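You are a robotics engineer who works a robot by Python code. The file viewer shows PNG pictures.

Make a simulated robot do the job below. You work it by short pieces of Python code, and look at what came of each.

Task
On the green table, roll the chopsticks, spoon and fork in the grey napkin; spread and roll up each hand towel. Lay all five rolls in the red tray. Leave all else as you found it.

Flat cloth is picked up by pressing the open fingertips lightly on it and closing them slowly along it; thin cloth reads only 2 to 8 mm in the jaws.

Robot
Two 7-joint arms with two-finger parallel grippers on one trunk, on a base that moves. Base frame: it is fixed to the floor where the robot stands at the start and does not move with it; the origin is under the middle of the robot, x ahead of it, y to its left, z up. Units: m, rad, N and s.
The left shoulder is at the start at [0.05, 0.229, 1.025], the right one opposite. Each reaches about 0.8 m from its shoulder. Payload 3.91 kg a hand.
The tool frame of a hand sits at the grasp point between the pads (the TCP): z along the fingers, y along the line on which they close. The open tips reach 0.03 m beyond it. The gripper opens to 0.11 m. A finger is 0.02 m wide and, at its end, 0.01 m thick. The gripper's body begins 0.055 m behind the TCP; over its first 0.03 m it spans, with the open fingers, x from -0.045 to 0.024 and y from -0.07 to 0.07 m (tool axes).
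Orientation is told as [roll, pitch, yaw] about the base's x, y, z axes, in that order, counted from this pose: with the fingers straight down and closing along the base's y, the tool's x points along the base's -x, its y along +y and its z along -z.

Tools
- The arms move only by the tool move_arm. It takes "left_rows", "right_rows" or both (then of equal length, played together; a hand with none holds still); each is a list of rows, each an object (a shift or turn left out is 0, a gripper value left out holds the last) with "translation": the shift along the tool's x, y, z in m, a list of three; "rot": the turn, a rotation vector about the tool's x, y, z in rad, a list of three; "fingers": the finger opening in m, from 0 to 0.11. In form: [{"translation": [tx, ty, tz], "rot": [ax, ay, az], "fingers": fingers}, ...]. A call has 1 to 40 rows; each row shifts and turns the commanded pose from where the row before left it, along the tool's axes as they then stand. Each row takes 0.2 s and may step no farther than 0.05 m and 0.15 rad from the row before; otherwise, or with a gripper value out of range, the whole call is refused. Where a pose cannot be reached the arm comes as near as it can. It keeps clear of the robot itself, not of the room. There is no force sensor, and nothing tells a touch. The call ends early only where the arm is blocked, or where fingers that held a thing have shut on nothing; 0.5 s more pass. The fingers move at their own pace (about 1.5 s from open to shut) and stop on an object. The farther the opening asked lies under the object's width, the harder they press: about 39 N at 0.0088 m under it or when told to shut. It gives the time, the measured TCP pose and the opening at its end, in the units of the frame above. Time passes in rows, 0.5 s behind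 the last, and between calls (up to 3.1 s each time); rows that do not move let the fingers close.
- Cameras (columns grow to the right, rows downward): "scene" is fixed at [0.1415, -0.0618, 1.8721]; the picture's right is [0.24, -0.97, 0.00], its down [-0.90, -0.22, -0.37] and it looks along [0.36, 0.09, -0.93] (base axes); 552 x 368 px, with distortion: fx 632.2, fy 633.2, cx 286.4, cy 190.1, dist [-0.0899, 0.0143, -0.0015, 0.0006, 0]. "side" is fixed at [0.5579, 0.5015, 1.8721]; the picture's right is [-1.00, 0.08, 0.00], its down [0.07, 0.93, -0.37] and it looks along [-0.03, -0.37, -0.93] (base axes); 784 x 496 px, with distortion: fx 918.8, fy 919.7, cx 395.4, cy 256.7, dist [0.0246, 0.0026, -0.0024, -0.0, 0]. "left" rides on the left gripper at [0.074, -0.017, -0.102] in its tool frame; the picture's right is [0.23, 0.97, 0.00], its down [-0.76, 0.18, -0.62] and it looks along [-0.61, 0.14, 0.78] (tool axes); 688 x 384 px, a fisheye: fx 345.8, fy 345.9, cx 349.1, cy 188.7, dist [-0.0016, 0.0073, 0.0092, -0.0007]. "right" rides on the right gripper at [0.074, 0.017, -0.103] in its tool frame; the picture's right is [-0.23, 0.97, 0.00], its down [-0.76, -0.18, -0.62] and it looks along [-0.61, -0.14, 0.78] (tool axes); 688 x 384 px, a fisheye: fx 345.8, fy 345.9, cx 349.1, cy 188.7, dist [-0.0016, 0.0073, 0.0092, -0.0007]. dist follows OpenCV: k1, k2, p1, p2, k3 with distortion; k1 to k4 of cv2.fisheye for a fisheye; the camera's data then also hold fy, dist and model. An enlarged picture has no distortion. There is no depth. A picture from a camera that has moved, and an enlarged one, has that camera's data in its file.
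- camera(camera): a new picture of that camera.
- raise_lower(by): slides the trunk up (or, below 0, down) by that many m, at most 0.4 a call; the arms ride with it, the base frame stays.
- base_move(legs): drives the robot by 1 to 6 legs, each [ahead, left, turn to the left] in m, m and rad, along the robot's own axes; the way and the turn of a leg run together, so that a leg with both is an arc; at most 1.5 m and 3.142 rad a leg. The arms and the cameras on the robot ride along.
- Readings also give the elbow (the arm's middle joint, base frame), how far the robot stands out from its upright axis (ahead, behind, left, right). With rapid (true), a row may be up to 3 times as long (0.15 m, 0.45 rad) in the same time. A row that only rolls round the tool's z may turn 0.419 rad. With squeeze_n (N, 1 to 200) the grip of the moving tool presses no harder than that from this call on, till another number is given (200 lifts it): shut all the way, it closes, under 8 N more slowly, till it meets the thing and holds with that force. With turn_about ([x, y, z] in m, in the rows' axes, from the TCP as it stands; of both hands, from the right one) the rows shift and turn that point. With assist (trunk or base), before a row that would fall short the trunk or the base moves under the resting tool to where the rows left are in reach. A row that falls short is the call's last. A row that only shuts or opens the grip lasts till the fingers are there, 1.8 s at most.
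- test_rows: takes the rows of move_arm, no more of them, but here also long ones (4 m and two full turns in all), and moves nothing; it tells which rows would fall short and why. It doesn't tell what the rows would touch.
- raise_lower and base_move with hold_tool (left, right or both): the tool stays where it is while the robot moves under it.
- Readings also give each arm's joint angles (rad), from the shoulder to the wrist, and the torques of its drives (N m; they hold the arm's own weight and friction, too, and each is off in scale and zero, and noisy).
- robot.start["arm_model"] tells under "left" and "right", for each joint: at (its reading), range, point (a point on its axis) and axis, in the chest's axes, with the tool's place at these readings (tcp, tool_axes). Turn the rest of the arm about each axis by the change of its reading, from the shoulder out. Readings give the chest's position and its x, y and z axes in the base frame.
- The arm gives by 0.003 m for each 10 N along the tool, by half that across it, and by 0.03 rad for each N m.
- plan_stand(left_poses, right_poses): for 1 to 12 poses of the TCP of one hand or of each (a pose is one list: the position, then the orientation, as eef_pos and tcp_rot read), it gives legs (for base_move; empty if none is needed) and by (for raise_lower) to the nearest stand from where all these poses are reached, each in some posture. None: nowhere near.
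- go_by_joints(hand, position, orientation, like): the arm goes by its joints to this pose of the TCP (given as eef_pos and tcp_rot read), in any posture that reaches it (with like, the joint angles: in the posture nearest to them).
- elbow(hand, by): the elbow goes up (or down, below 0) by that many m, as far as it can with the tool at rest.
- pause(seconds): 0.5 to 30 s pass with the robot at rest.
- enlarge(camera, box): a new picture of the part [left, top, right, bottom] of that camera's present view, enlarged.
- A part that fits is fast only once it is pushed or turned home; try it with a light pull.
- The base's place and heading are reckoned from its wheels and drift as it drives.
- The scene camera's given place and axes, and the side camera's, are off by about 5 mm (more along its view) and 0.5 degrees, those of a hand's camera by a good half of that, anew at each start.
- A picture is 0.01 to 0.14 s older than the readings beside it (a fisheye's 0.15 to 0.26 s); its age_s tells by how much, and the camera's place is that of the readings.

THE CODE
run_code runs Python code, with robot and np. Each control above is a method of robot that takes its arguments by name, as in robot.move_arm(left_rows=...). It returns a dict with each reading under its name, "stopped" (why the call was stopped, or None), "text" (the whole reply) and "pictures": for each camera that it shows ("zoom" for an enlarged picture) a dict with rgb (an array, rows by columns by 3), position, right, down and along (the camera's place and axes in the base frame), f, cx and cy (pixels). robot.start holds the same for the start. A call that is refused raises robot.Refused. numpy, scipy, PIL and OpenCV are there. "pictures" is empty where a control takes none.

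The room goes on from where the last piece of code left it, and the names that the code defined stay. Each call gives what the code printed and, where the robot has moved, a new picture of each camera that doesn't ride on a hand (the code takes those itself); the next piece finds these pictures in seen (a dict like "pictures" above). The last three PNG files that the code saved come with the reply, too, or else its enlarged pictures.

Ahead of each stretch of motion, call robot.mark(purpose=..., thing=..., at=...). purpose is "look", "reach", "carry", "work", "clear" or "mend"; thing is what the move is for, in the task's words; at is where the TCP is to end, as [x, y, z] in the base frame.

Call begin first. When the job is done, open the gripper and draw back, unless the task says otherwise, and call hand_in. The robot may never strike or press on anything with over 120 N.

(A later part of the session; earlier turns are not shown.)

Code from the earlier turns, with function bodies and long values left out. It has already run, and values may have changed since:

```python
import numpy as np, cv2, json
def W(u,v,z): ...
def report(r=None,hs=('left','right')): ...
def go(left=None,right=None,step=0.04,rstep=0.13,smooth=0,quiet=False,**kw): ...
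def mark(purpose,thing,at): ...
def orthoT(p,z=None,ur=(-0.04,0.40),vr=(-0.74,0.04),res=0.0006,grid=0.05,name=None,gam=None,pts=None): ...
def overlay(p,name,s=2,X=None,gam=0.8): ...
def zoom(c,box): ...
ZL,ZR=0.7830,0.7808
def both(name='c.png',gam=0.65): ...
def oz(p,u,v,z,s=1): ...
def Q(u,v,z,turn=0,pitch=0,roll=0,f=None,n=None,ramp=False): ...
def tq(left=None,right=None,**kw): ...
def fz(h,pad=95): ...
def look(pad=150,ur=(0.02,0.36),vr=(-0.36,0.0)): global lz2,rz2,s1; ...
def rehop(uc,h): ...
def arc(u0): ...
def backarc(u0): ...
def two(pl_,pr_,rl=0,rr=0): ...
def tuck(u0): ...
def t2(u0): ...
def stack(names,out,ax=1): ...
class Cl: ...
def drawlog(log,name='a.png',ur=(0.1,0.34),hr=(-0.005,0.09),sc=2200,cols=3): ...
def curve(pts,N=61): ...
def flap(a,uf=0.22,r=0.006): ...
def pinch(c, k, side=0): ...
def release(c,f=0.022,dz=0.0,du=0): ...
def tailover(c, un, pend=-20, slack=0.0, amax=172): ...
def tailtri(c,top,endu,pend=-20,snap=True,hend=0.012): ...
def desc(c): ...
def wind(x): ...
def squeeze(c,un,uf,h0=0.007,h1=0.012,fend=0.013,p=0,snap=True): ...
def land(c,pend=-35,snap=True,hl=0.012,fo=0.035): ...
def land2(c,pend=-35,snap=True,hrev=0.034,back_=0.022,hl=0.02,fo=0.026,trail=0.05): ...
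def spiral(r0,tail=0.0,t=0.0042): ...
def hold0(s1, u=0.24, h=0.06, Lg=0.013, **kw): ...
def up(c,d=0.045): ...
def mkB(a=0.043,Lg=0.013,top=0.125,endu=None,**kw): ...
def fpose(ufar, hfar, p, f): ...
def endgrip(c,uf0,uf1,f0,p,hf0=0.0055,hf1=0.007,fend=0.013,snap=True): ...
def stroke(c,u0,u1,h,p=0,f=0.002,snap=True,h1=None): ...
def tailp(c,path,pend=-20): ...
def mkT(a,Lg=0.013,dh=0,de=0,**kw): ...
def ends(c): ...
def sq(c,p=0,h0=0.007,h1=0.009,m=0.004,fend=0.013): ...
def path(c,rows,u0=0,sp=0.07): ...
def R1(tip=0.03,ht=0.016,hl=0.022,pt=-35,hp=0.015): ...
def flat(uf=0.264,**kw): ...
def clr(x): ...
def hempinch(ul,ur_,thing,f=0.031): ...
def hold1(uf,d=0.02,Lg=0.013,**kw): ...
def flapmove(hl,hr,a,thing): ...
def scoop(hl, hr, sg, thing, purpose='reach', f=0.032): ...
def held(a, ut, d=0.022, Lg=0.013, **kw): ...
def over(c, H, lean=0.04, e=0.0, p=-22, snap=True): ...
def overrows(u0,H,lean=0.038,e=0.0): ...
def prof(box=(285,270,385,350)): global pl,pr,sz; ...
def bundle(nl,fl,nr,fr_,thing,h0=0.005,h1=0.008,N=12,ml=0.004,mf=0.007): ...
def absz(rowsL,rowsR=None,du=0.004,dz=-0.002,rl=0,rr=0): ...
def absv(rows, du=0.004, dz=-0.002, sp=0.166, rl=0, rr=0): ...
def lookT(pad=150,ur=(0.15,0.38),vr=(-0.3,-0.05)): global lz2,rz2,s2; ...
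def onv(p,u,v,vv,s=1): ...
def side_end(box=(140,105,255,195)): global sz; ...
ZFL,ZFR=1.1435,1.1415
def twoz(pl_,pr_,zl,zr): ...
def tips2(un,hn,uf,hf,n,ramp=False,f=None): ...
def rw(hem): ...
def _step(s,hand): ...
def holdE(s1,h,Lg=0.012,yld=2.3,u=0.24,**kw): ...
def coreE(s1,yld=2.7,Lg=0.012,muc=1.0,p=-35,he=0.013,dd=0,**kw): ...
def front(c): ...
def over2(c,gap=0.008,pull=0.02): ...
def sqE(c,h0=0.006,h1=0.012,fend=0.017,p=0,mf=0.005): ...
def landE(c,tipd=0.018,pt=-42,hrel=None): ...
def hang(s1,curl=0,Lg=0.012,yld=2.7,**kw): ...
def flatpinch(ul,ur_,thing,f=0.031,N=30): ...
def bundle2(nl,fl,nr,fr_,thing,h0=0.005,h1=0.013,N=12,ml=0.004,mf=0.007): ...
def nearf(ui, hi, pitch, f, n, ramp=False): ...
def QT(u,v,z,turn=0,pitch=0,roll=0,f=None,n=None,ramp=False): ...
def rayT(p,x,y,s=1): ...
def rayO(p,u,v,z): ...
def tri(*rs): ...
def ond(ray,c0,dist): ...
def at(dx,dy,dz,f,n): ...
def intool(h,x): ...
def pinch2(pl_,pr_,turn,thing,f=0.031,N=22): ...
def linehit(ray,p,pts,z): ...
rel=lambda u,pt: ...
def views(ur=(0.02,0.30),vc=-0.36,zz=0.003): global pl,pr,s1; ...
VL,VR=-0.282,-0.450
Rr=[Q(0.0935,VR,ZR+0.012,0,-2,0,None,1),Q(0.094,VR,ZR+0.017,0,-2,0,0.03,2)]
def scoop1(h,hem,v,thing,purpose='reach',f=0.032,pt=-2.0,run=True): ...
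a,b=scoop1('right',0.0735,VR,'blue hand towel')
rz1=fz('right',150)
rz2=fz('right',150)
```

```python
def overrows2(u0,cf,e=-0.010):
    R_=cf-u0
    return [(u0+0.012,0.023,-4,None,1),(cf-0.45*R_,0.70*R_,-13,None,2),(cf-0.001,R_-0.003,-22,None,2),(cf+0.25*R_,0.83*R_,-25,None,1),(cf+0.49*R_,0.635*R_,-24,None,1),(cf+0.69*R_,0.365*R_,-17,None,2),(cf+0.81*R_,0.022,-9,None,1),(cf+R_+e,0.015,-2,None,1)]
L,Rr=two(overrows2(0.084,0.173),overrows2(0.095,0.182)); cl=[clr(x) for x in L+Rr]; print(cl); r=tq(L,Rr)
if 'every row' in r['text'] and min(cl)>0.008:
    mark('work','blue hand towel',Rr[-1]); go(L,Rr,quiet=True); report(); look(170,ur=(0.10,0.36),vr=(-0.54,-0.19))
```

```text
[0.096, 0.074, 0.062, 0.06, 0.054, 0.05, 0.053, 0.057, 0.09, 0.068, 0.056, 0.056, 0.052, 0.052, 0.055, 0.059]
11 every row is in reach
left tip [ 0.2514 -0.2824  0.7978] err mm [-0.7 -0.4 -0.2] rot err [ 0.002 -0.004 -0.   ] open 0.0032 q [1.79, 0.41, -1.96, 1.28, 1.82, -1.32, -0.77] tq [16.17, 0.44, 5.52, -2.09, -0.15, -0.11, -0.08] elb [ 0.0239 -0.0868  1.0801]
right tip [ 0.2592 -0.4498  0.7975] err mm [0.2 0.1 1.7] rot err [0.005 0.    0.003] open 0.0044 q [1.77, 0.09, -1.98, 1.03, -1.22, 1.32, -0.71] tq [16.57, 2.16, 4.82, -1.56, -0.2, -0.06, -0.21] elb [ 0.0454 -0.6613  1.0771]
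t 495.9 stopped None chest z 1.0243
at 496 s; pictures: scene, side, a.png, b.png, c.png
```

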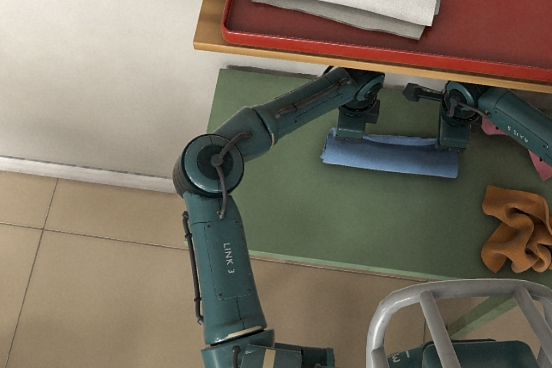

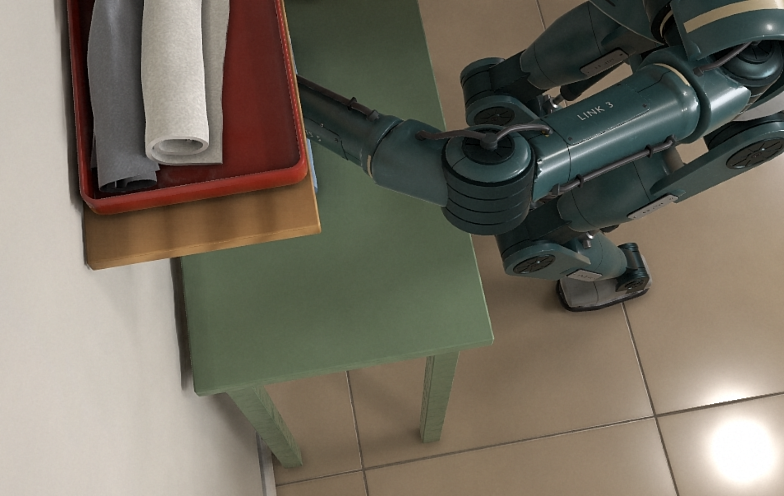

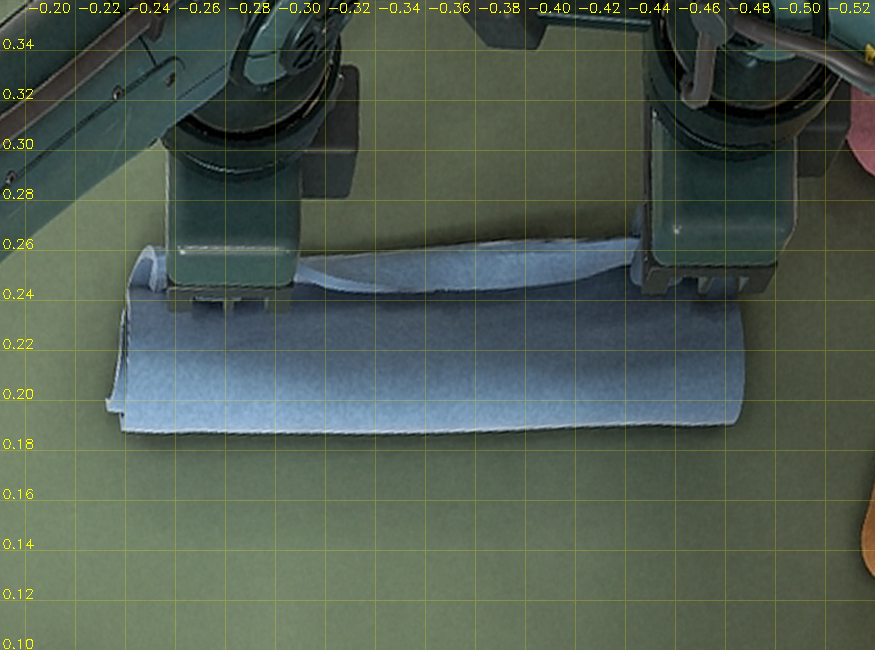

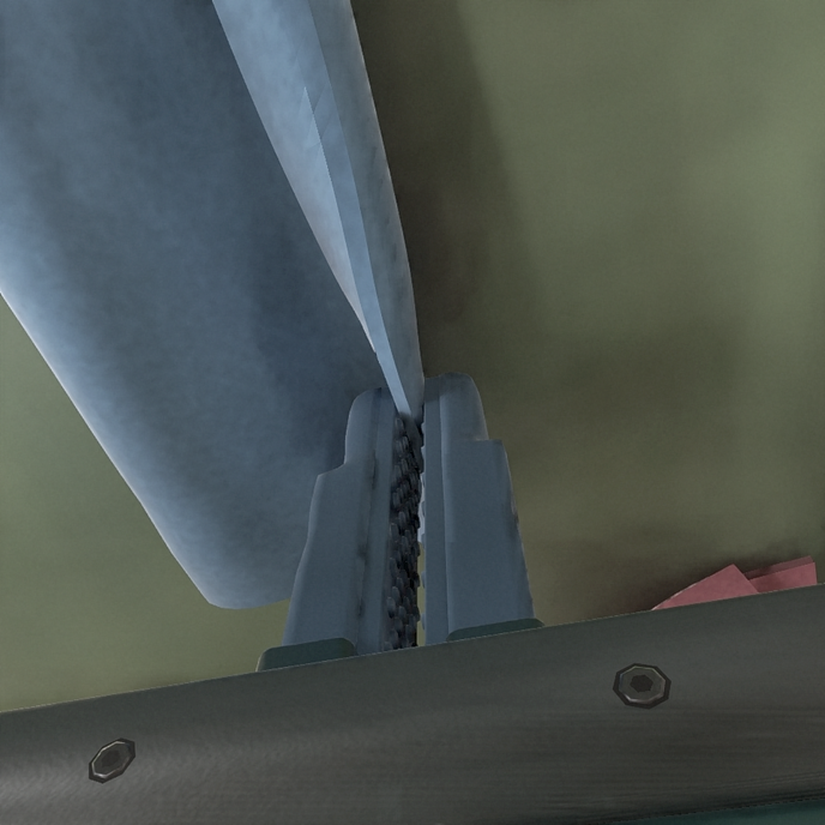

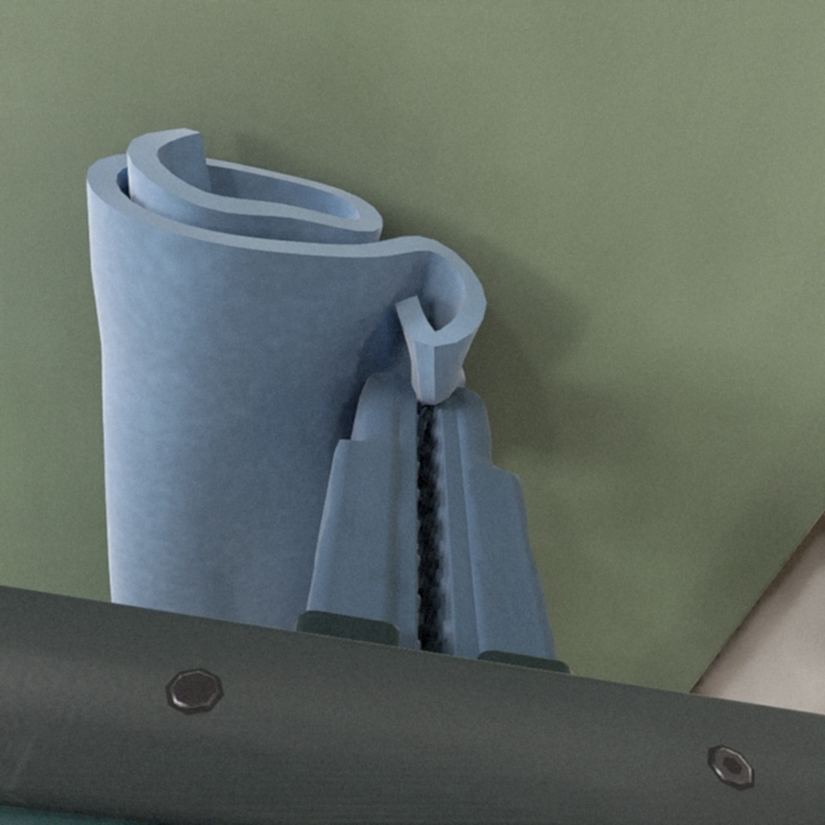

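```python
rel=lambda u,dh:[(u+0.004,0.013+dh,-2,0.014,2),(u+0.024,0.011+dh,-5,0.016,2),(u+0.044,0.011+dh,-10,0.018,1),(u+0.042,0.04,-11,0.03,1),(0.235,0.053,-6,0.05,2)]
L,Rr=two(rel(0.252,0),rel(0.259,-0.0005)); cl=[clr(x) for x in L+Rr]; print(cl); r=tq(L,Rr)
if 'every row' in r['text'] and min(cl)>0.008:
    mark('clear','blue hand towel',L[-1]); go(L,Rr,quiet=True,squeeze_n=200); report(); views(ur=(0.12,0.36),zz=0.008)
```

```text
[0.059, 0.062, 0.064, 0.036, 0.02, 0.062, 0.065, 0.067, 0.038, 0.022]
8 every row is in reach
left tip [ 0.2348 -0.2824  0.8359] err mm [-0.1 -0.5 -0.1] rot err [ 0.002  0.002 -0.002] open 0.0502 q [1.88, 0.48, -1.94, 1.45, 1.79, -1.32, -0.67] tq [15.37, -0.75, 6.01, -1.99, -0.13, 0.02, -0.05] elb [ 0.0097 -0.0662  1.1042]
right tip [ 0.2354 -0.4493  0.8347] err mm [0.5 0.6 0.9] rot err [0.003 0.002 0.001] open 0.05 q [1.89, 0.17, -2.0, 1.26, -1.23, 1.28, -0.56] tq [15.89, 2.0, 5.36, -1.65, -0.2, -0.08, -0.18] elb [ 0.0342 -0.6842  1.115 ]
t 499.2 stopped None chest z 1.0255
at 499 s; pictures: scene, side, b.png, a.png, c.png
```

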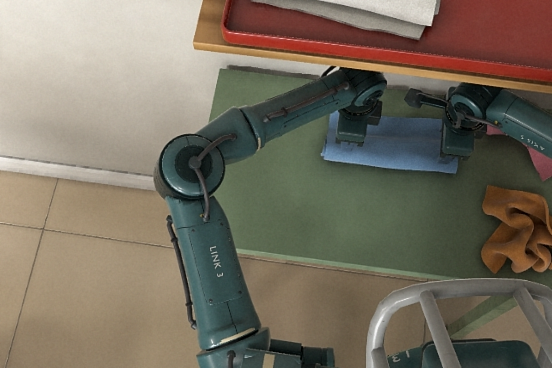

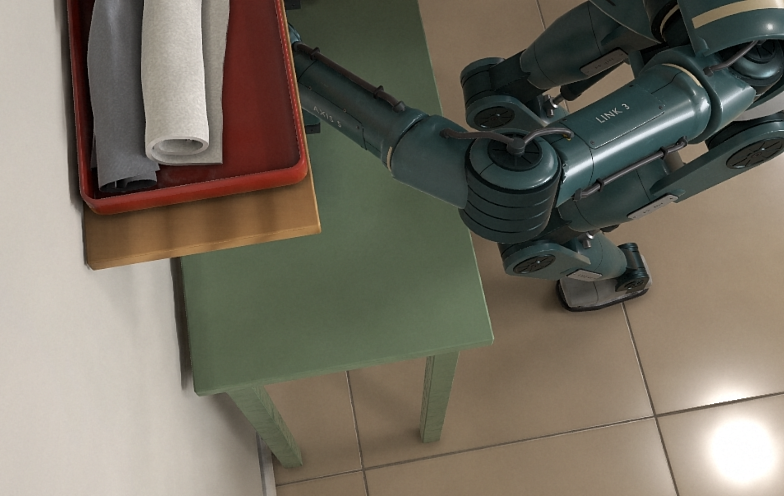

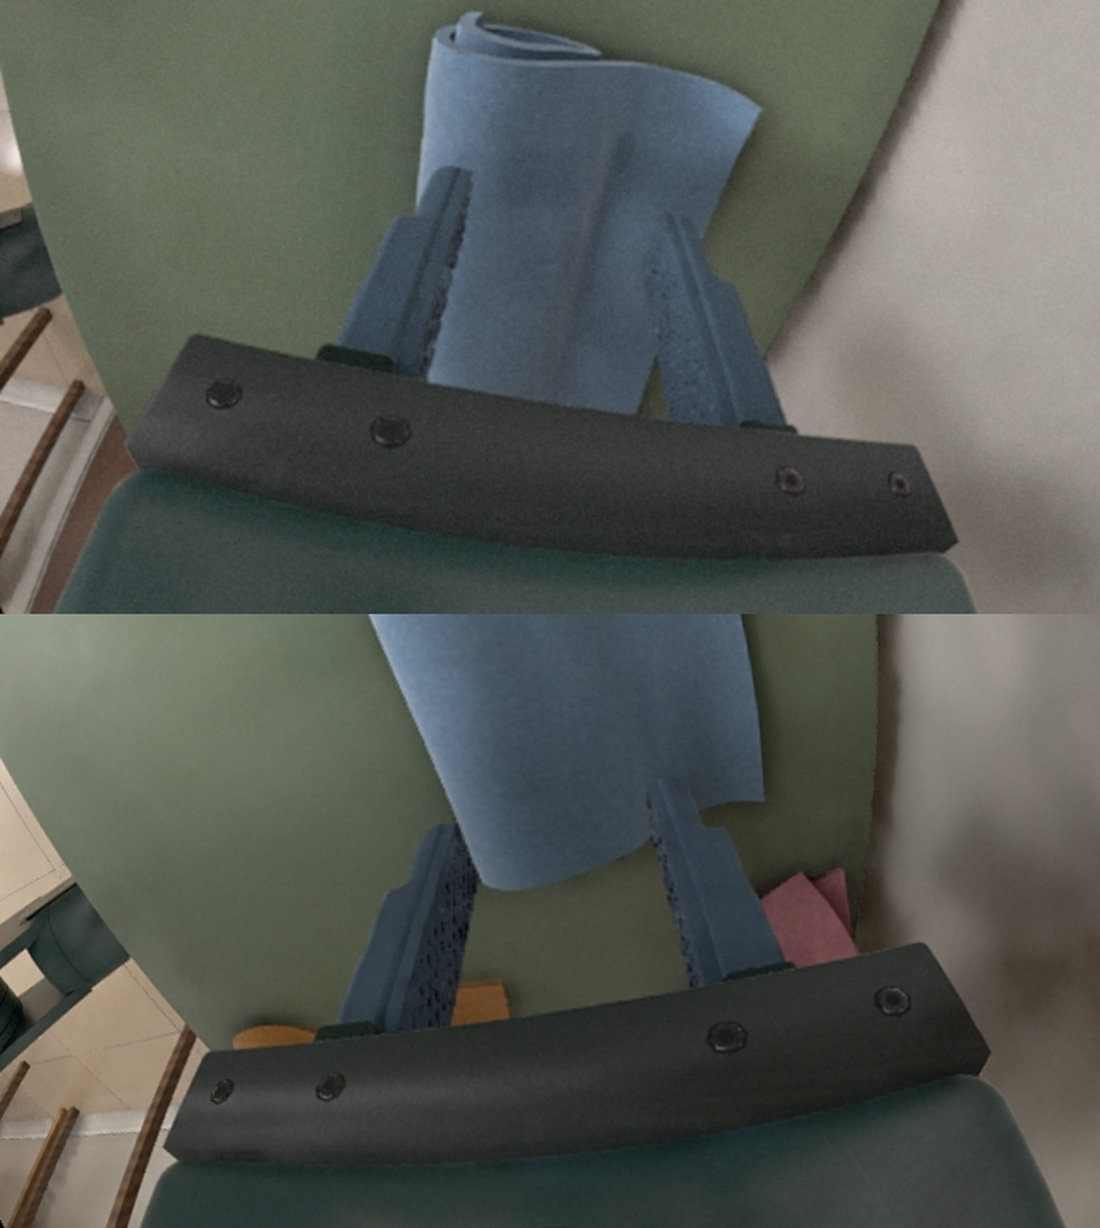

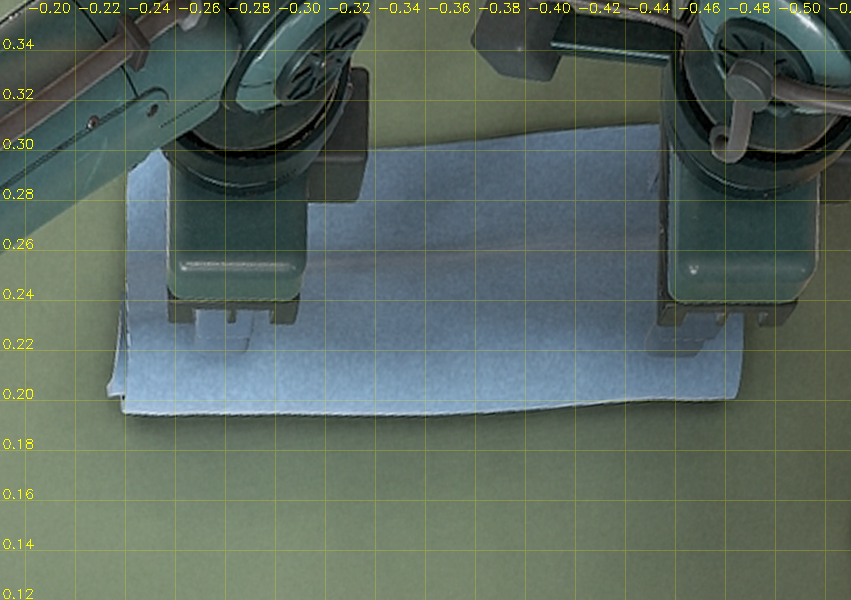

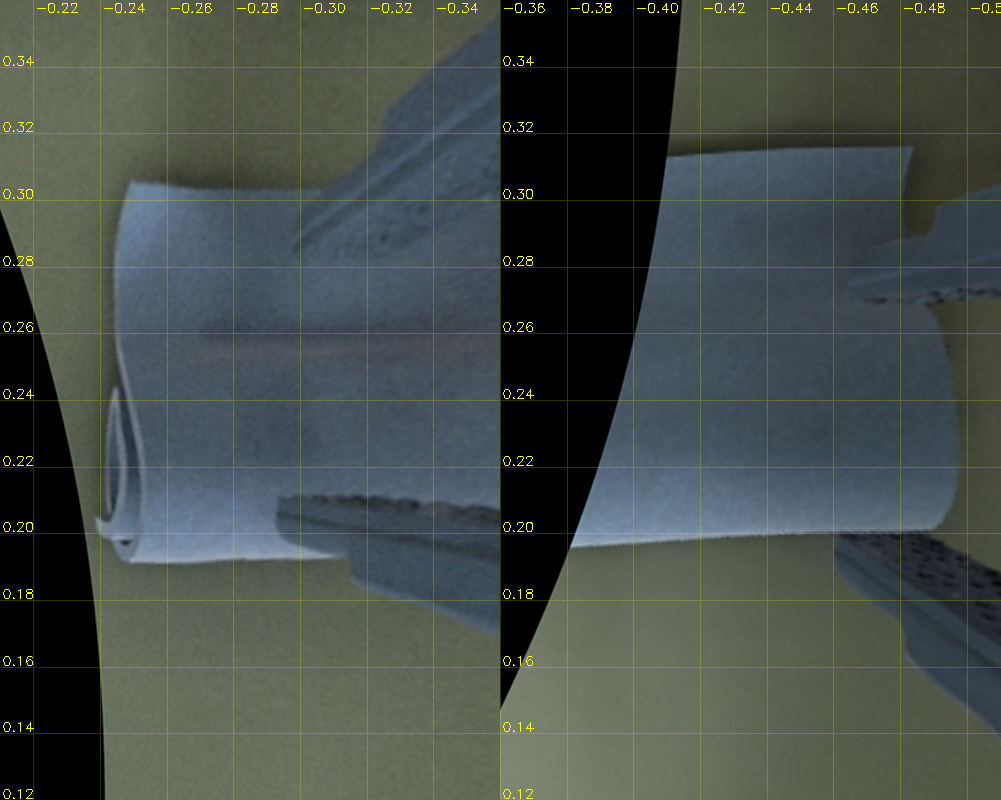

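```python
VL,VR=-0.279,-0.447
bundle2(0.192,0.243,0.200,0.250,'blue hand towel'); look(150,ur=(0.12,0.36),vr=(-0.54,-0.19))
```

```text
left tip [ 0.2182 -0.2792  0.7977] err mm [-0.9 -0.2  0.3] rot err [ 0.    -0.004 -0.002] open 0.0125 q [1.81, 0.48, -1.97, 1.43, 1.83, -1.32, -0.7] tq [15.94, -0.17, 5.95, -1.66, -0.08, -0.12, -0.03] elb [ 0.0145 -0.0677  1.0851]
right tip [ 0.2274 -0.446   0.7963] err mm [0.8 1.  1.5] rot err [ 0.    -0.003 -0.001] open 0.0137 q [1.8, 0.13, -2.0, 1.18, -1.2, 1.31, -0.62] tq [15.87, 1.49, 4.93, -1.98, -0.01, 0.06, -0.28] elb [ 0.0423 -0.6732  1.0871]
t 507.8 stopped None chest z 1.0245
at 508 s; pictures: scene, side, a.png, b.png, c.png
```

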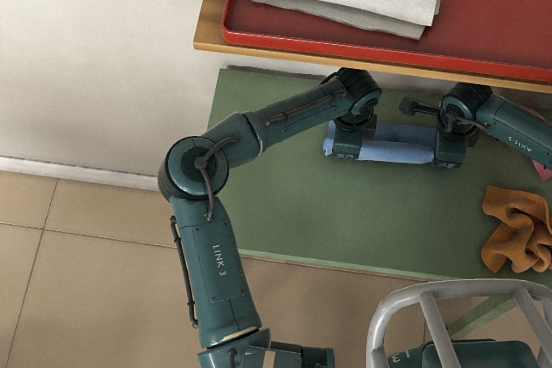

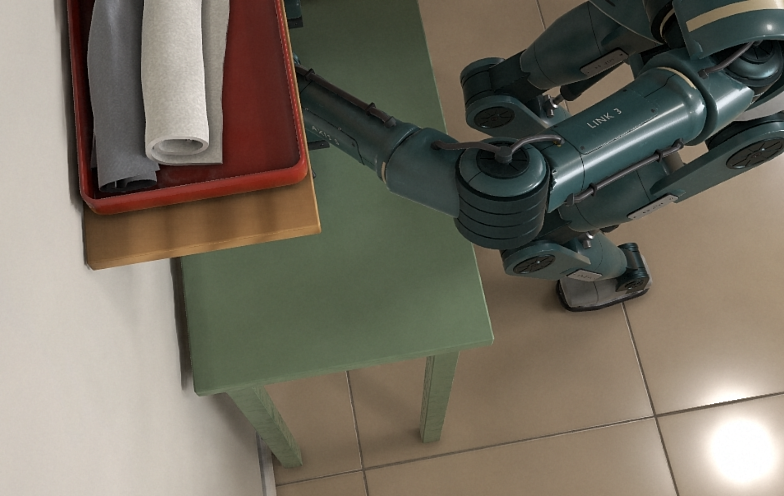

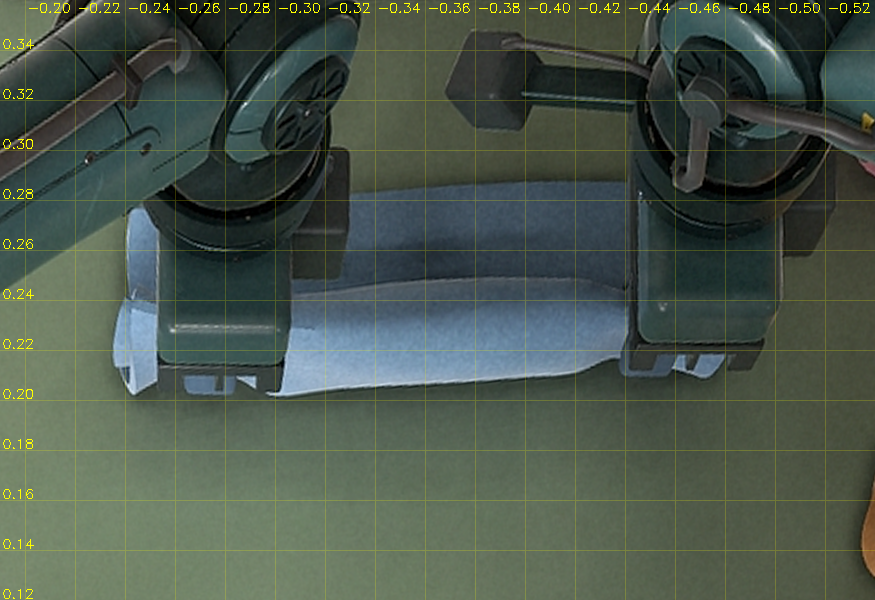

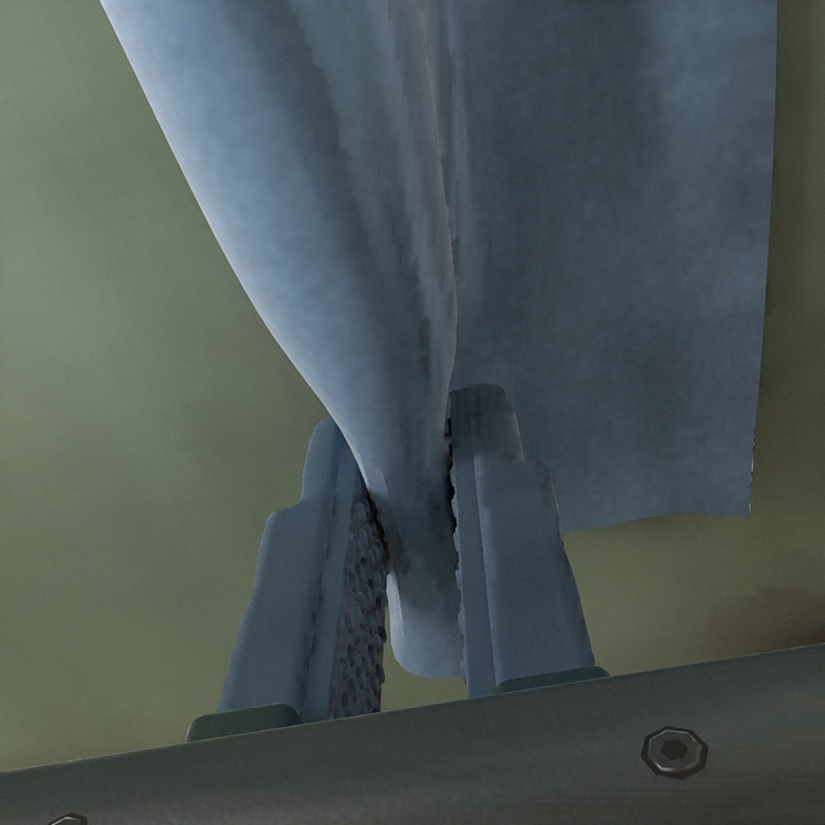

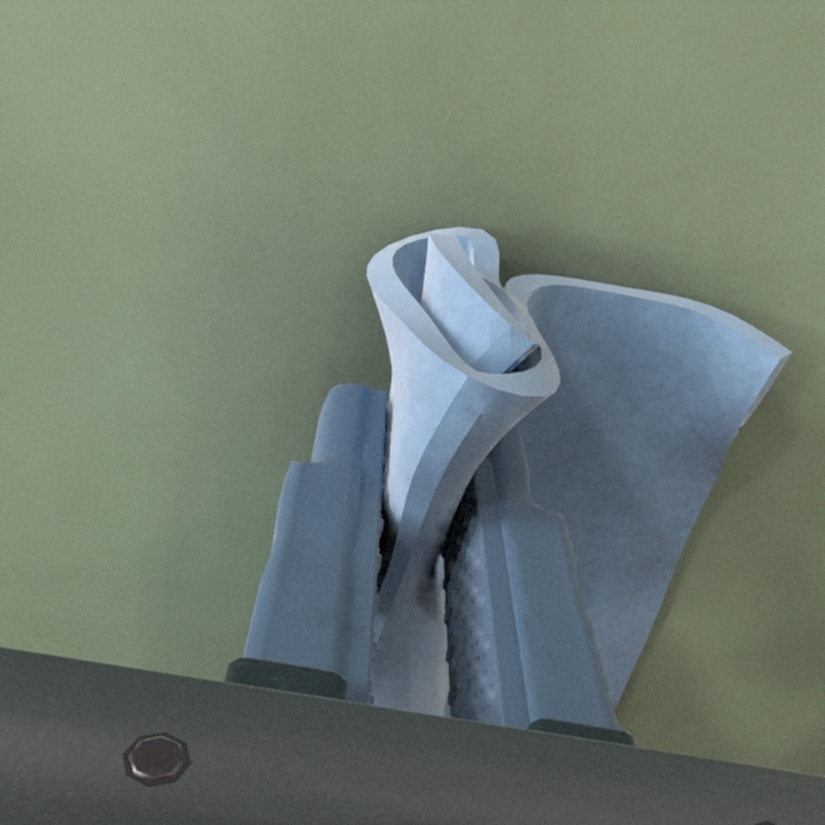

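```python
p=zoom('left',(325,50,425,150)); overlay(p,'b.png',1.2)
s2=zoom('scene',(310,110,470,180)); overlay(s2,'a.png',1.9)
```

```text
at 508 s; pictures: b.png, a.png
```

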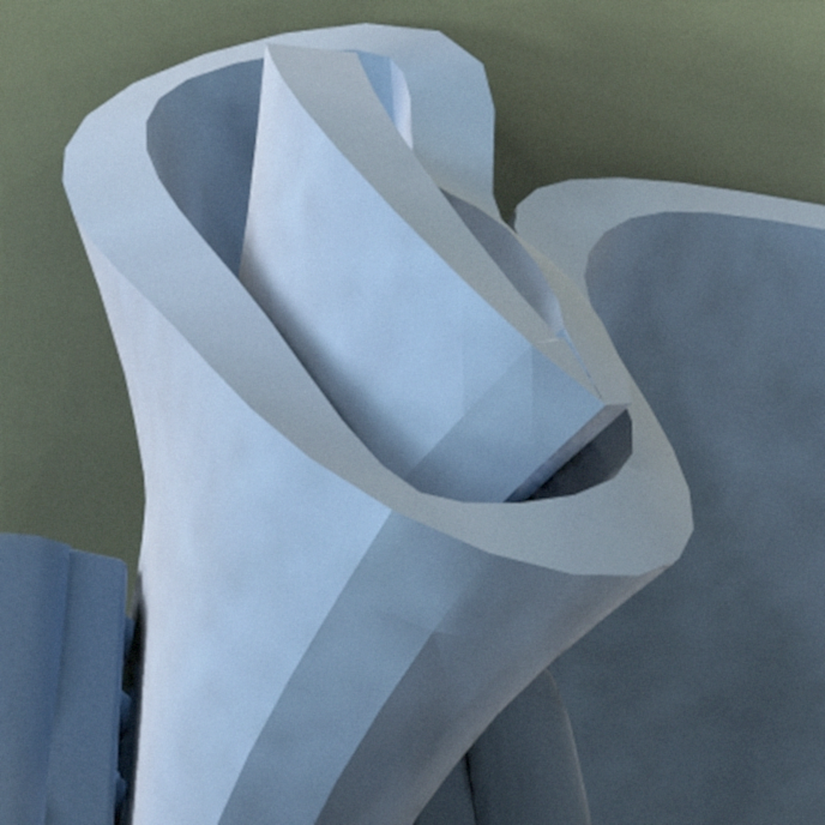

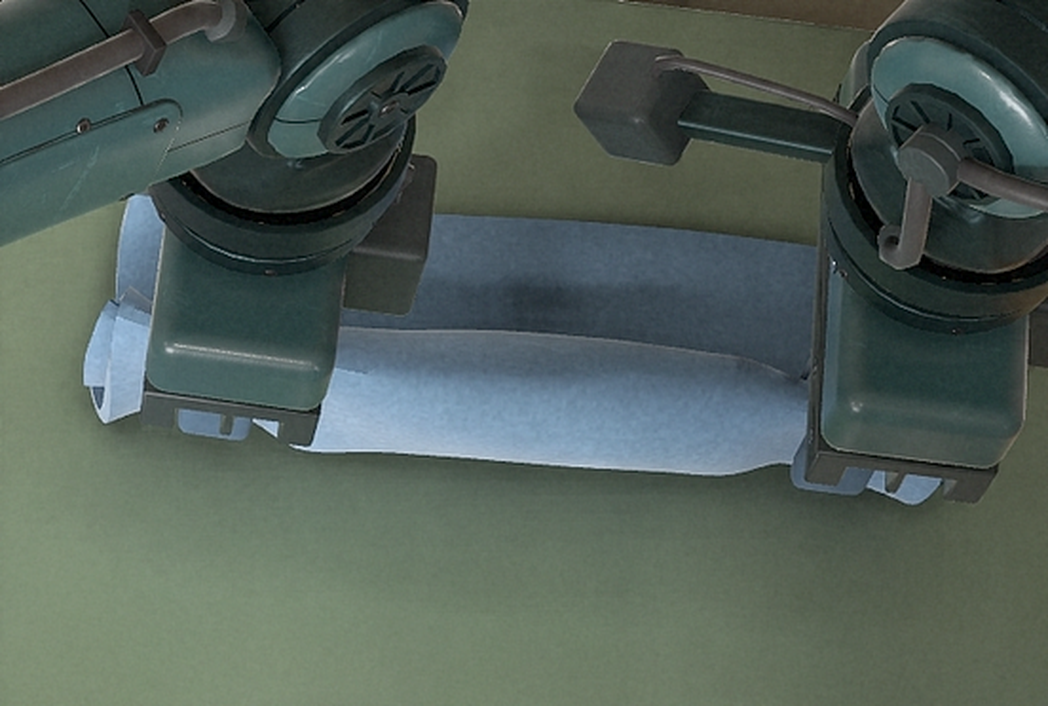

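```python
rows=[(0.21,-0.281,0.82,-3,None,1),(0.165,-0.292,0.865,-10,None,2),(0.105,-0.325,0.945,-18,None,3),(0.088,-0.37,1.06,-25,None,3),(0.098,-0.41,1.17,-25,None,3),(0.128,-0.427,1.232,-26,None,2)]
L,Rr=absv(rows,du=0.005,sp=0.168); cl=[clr(x) for x in L+Rr]; print(cl); r=tq(L,Rr)
if 'every row' in r['text'] and min(cl)>0.008:
    mark('carry','blue hand towel roll',W(0.345,-0.427,1.18)); go(L,Rr,quiet=True); report()
    pl,pr=both('b.png',0.8)
    a=orthoT(pr,ZFR,(0.16,0.41),(-0.70,-0.45),0.0003,0.02,name='a.png',gam=0.8); b=orthoT(pl,ZFL+0.008,(0.16,0.41),(-0.52,-0.27),0.0003,0.02,name='c.png',gam=0.8)
```

```text
[0.035, 0.026, 0.104, 0.146, 0.136, 0.109, 0.037, 0.023, 0.099, 0.141, 0.131, 0.104]
14 every row is in reach
left tip [ 0.1276 -0.4273  1.2315] err mm [-0.5 -0.3 -0.6] rot err [ 0.    -0.002 -0.   ] open 0.0118 q [2.53, 0.06, -1.59, 1.02, 2.0, -1.83, -0.56] tq [10.92, 3.5, 3.58, -3.8, -0.55, 0.26, -0.03] elb [-0.0839 -0.194   1.2791]
right tip [ 0.1326 -0.5948  1.2303] err mm [-0.5 -0.   0.3] rot err [0.004 0.    0.006] open 0.0137 q [2.61, 0.54, -1.74, 1.34, -1.11, 1.82, -0.76] tq [9.88, -0.81, 3.29, -2.53, -0.46, -0.43, -0.19] elb [-0.1177 -0.7935  1.2621]
t 511.3 stopped None chest z 1.0248
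at 511 s; pictures: scene, side, b.png, a.png, c.png
```

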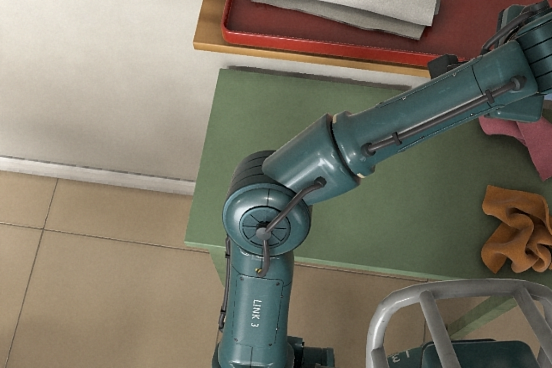

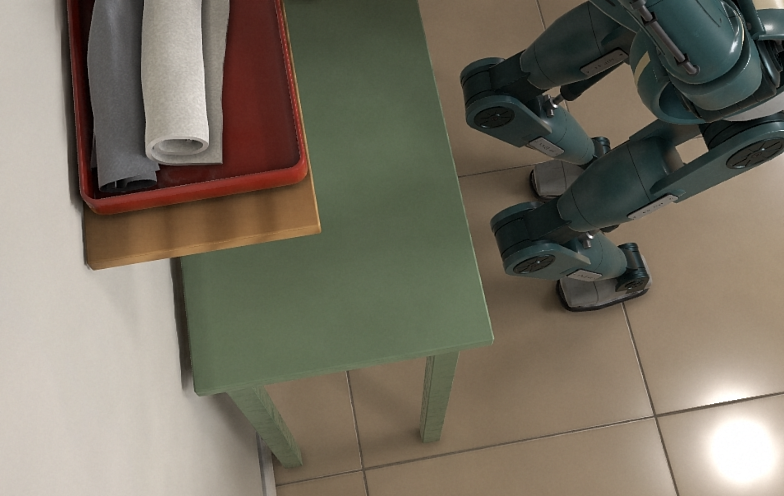

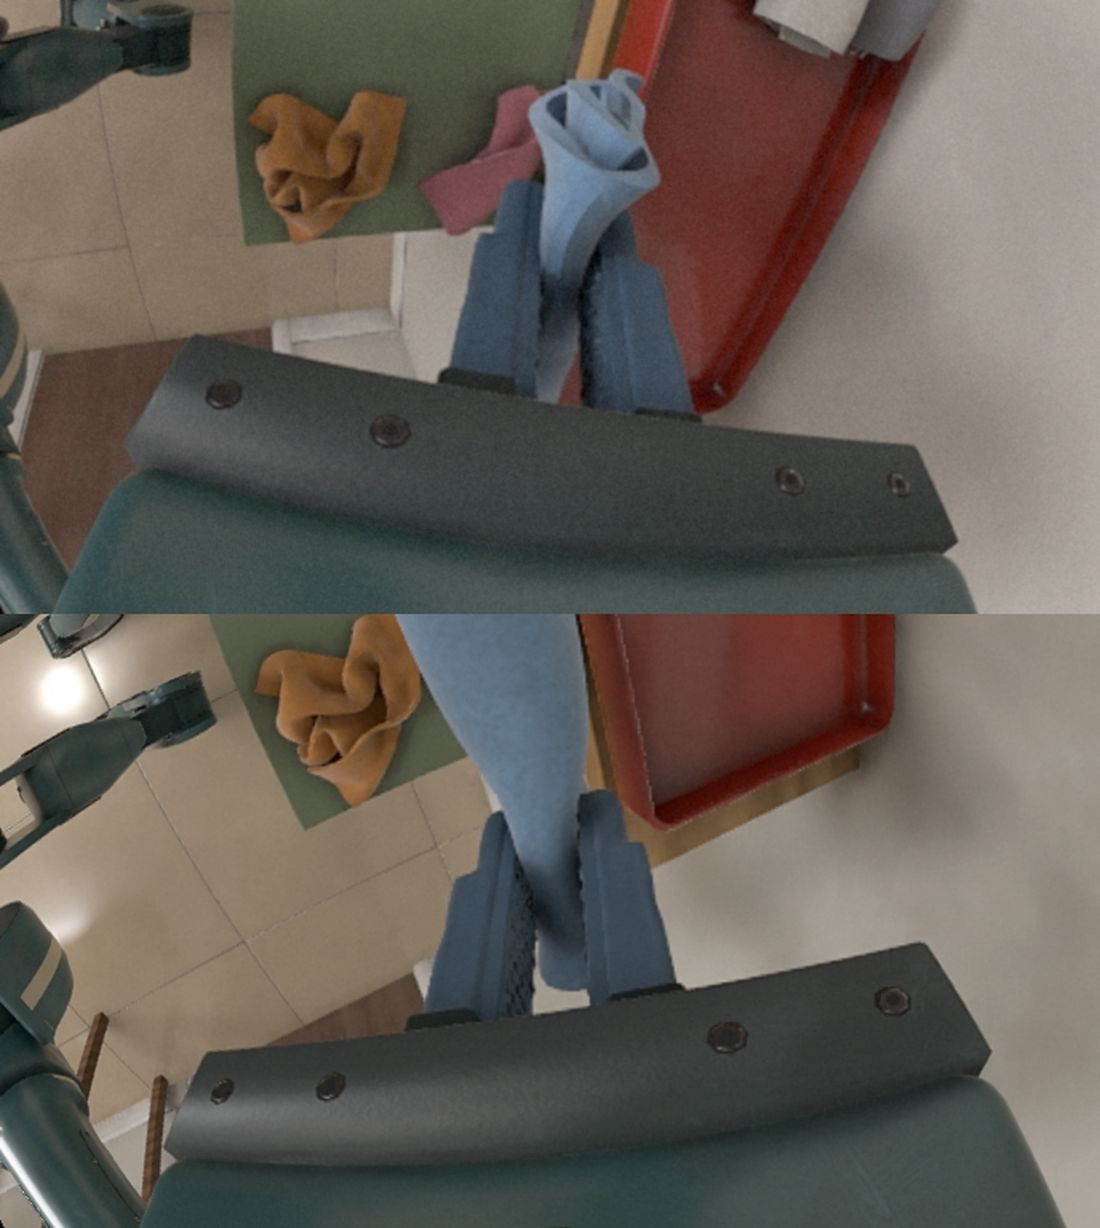

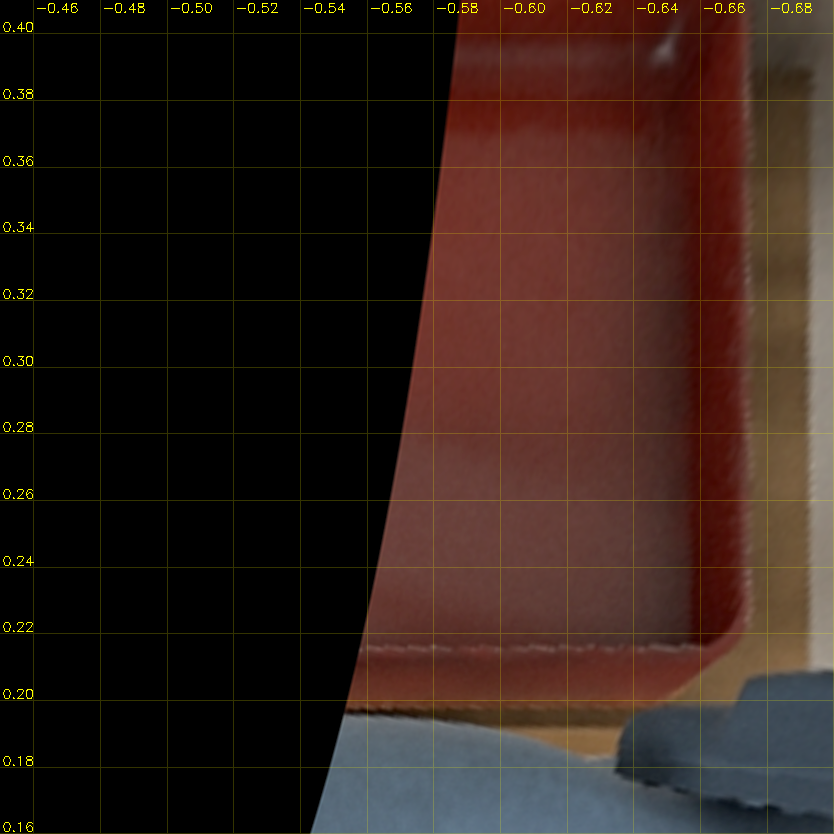

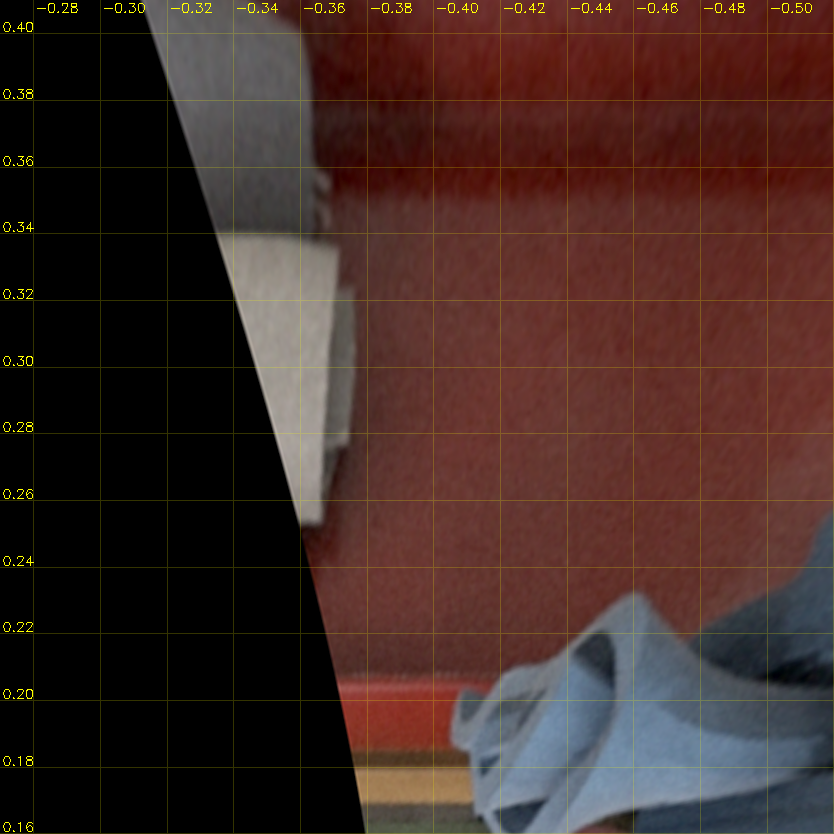

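```python
VL,VR=-0.432,-0.600
rows=[(0.135,-0.430,1.208,-27,None,1),(0.167,VL,1.199,-30,None,1),(0.203,VL,1.196,-33,None,1),(0.245,VL,1.180,-37,None,2),(0.295,VL,1.168,-42,None,2),(0.338,VL,1.164,-45,None,2)]
L,Rr=absv(rows,du=0.006,sp=0.168); r=tq(L,Rr)
if 'every row' in r['text']:
    mark('carry','blue hand towel roll',L[-1]); go(L,Rr,quiet=True); report()
    rz2=fz('right',170); lz2=fz('left',170); overlay(rz2,'b.png',1.2); overlay(lz2,'c.png',1.2)
```

```text
9 every row is in reach
left tip [ 0.3369 -0.4323  1.163 ] err mm [-1.  -0.4 -0.9] rot err [0.003 0.004 0.004] open 0.0118 q [2.24, -0.08, -1.8, 0.72, 1.66, -1.35, -0.77] tq [15.56, 3.76, 3.18, -3.17, -0.65, 0.52, 0.0] elb [-0.0186 -0.2375  1.2118]
right tip [ 0.3435 -0.5991  1.1649] err mm [-0.6  0.8  2.8] rot err [ 0.    -0.005  0.005] open 0.0137 q [2.3, 0.43, -1.86, 1.11, -1.48, 1.27, -0.9] tq [11.05, 0.15, 3.17, -1.58, -0.36, -0.35, -0.2] elb [-0.0406 -0.7637  1.2129]
t 514.7 stopped None chest z 1.0243
at 515 s; pictures: scene, side, b.png, c.png
```

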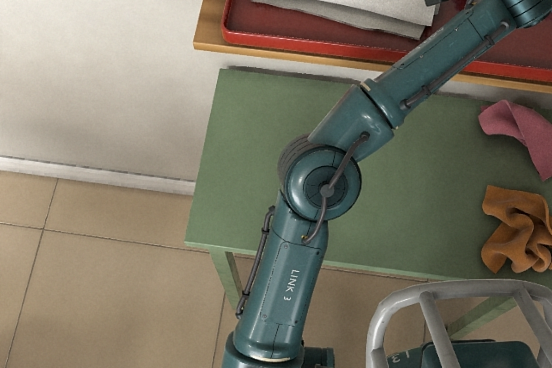

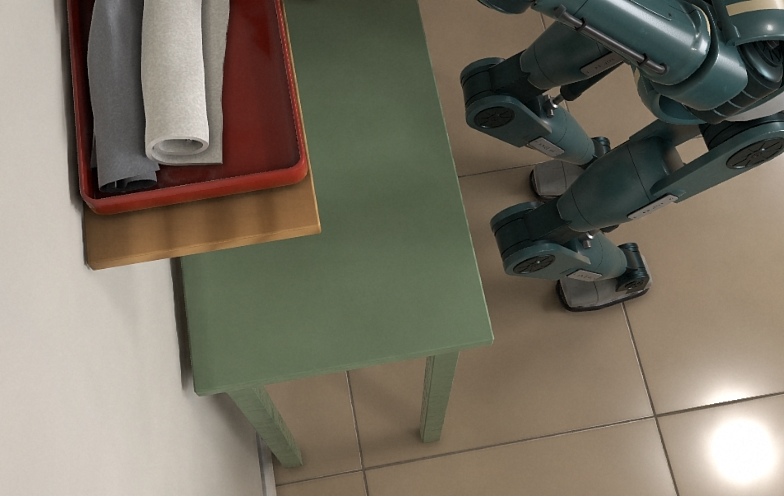

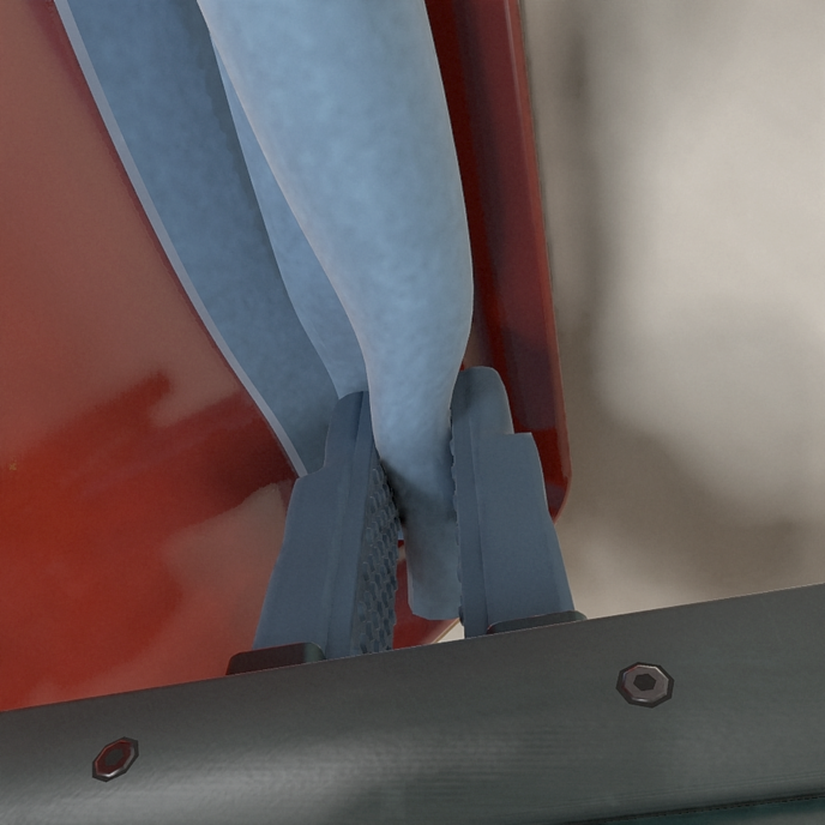

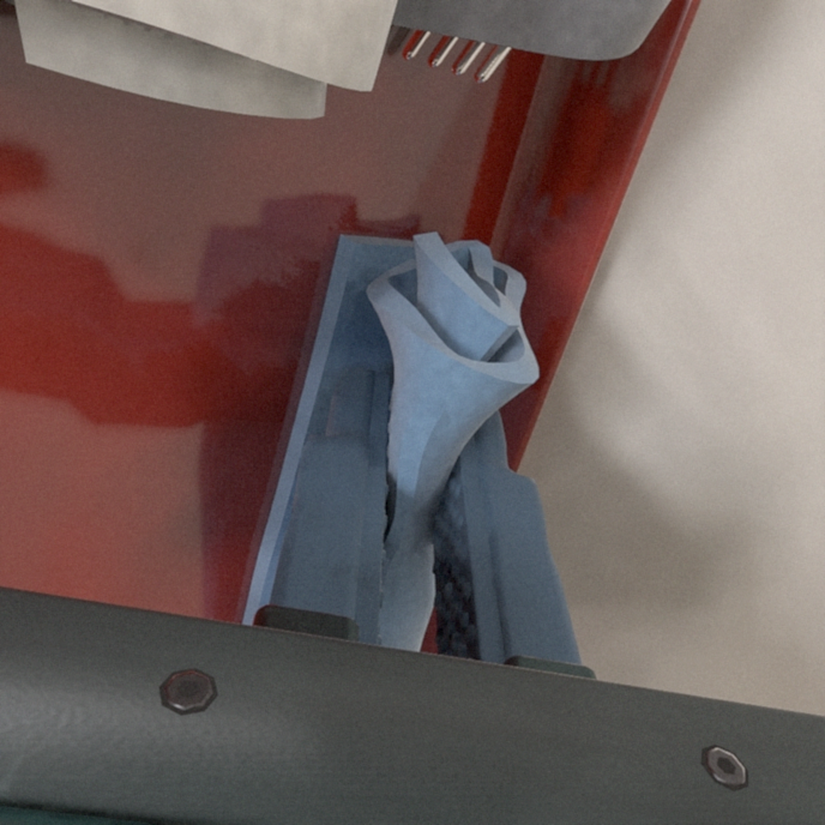

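```python
print('L hem',[oz(lz2,x,y,1.1465,1.2) for x,y in [(340,236),(300,430),(250,620)]])
print('L coil rear',onv(lz2,524,280,-0.398,1.2),onv(lz2,480,242,-0.395,1.2),'top',onv(lz2,530,375,-0.40,1.2),'near',onv(lz2,368,290,-0.40,1.2))
print('L floor edge',[oz(lz2,x,y,1.1445,1.2) for x,y in [(540,70),(505,220)]],'rim top',[oz(lz2,x,y,1.168,1.2) for x,y in [(690,20),(600,260),(520,460)]])
print('R hem',[oz(rz2,x,y,1.147,1.2) for x,y in [(62,2),(150,220),(240,380),(302,475)]])
print('R rim top',[oz(rz2,x,y,1.168,1.2) for x,y in [(522,20),(545,260),(568,480)]],'floor edge',[oz(rz2,x,y,1.144,1.2) for x,y in [(460,20),(478,200)]])
```

```text
L hem [array([ 0.3225, -0.3987,  1.1465]), array([ 0.3201, -0.4407,  1.1465]), array([ 0.3131, -0.4983,  1.1465])]
L coil rear [0.3462, 1.1729] [0.3444, 1.1618] top [0.3169, 1.1971] near [0.3126, 1.1656]
L floor edge [array([ 0.3721, -0.3675,  1.1445]), array([ 0.3759, -0.3977,  1.1445])] rim top [array([ 0.3807, -0.3532,  1.168 ]), array([ 0.383 , -0.3985,  1.168 ]), array([ 0.383 , -0.4544,  1.168 ])]
R hem [array([ 0.3141, -0.517 ,  1.147 ]), array([ 0.3126, -0.5469,  1.147 ]), array([ 0.3161, -0.5793,  1.147 ]), array([ 0.3207, -0.606 ,  1.147 ])]
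R rim top [array([ 0.3905, -0.5364,  1.168 ]), array([ 0.3889, -0.5822,  1.168 ]), array([ 0.3876, -0.6451,  1.168 ])] floor edge [array([ 0.3993, -0.5348,  1.144 ]), array([ 0.3955, -0.5712,  1.144 ])]
at 515 s; pictures: none, as the robot has not moved
```

```python
def land(ul,ur_,zl,zr,pt,thing,f0=0.013,fo=0.05,back=0.024):
    a=np.radians(-pt); ca,sa=np.cos(a),np.sin(a)
    def rows(u,z):
        nu,nz=u-f0/2*ca,z-f0/2*sa
        r=[(u,z,pt,None,2)]
        for k,(fr,ff) in enumerate([(0.25,f0+0.004),(0.55,0.026),(0.85,0.038),(1.0,fo)]):
            fg=f0+(fo-f0)*fr; r.append((nu-back*fr+fg/2*ca,nz+fg/2*sa,pt,ff,1))
        return r,[(r[-1][0]-0.022,r[-1][1]+0.005,pt,fo,2)]
    (a1,a2),(b1,b2)=rows(ul,zl),rows(ur_,zr)
    return absz(a1,b1,dz=0),absz(a2,b2,dz=0)
(L,Rr),(L2,R2)=land(0.353,0.359,1.164,1.1645,-45,'blue hand towel roll')
L3,R3=absz([(0.27,1.222,-38,0.05,2),(0.21,1.245,-30,0.05,2)],du=0.005)
r=tq(L+L2+L3,Rr+R2+R3)
if 'every row' in r['text']:
    mark('carry','blue hand towel roll',L[0]); go(L[:1],Rr[:1],quiet=True); report()
    mark('clear','blue hand towel roll',L3[-1]); go(L[1:]+L2+L3,Rr[1:]+R2+R3,quiet=True,squeeze_n=200); report()
    pl,pr=both('b.png',0.8); lz2=zoom('left',(370,0,570,200)); overlay(lz2,'c.png',1.2); rz2=zoom('right',(380,0,580,200)); overlay(rz2,'a.png',1.2)
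```

```text
12 every row is in reach
left tip [ 0.352  -0.4324  1.1632] err mm [-0.9 -0.5 -0.7] rot err [0.001 0.006 0.003] open 0.012 q [2.21, -0.14, -1.79, 0.57, 1.66, -1.35, -0.85] tq [16.05, 4.02, 2.56, -3.01, -0.66, 0.57, -0.01] elb [-0.0153 -0.2566  1.2019]
right tip [ 0.3594 -0.5996  1.1658] err mm [0.4 0.3 1.3] rot err [ 0.    -0.002  0.005] open 0.0137 q [2.27, 0.39, -1.85, 1.0, -1.47, 1.26, -0.96] tq [12.48, 0.1, 3.93, -2.32, -0.41, -0.47, -0.33] elb [-0.0313 -0.7503  1.2092]
t 515.4 stopped None chest z 1.0242
left tip [ 0.21   -0.4323  1.2445] err mm [-0.  -0.3 -0.5] rot err [ 0.002 -0.001  0.001] open 0.0505 q [2.44, -0.14, -1.66, 0.56, 1.87, -1.79, -0.85] tq [11.9, 3.81, 2.36, -3.17, -0.41, 0.37, -0.07] elb [-0.0656 -0.2559  1.2569]
right tip [ 0.2153 -0.6     1.2437] err mm [ 0.3 -0.1  0.7] rot err [ 0.    -0.     0.005] open 0.0502 q [2.51, 0.4, -1.78, 1.02, -1.23, 1.74, -0.96] tq [11.49, 0.17, 3.84, -2.45, -0.23, -0.49, -0.18] elb [-0.0838 -0.7542  1.2589]
t 517.9 stopped None chest z 1.0245
at 518 s; pictures: scene, side, b.png, c.png, a.png
```

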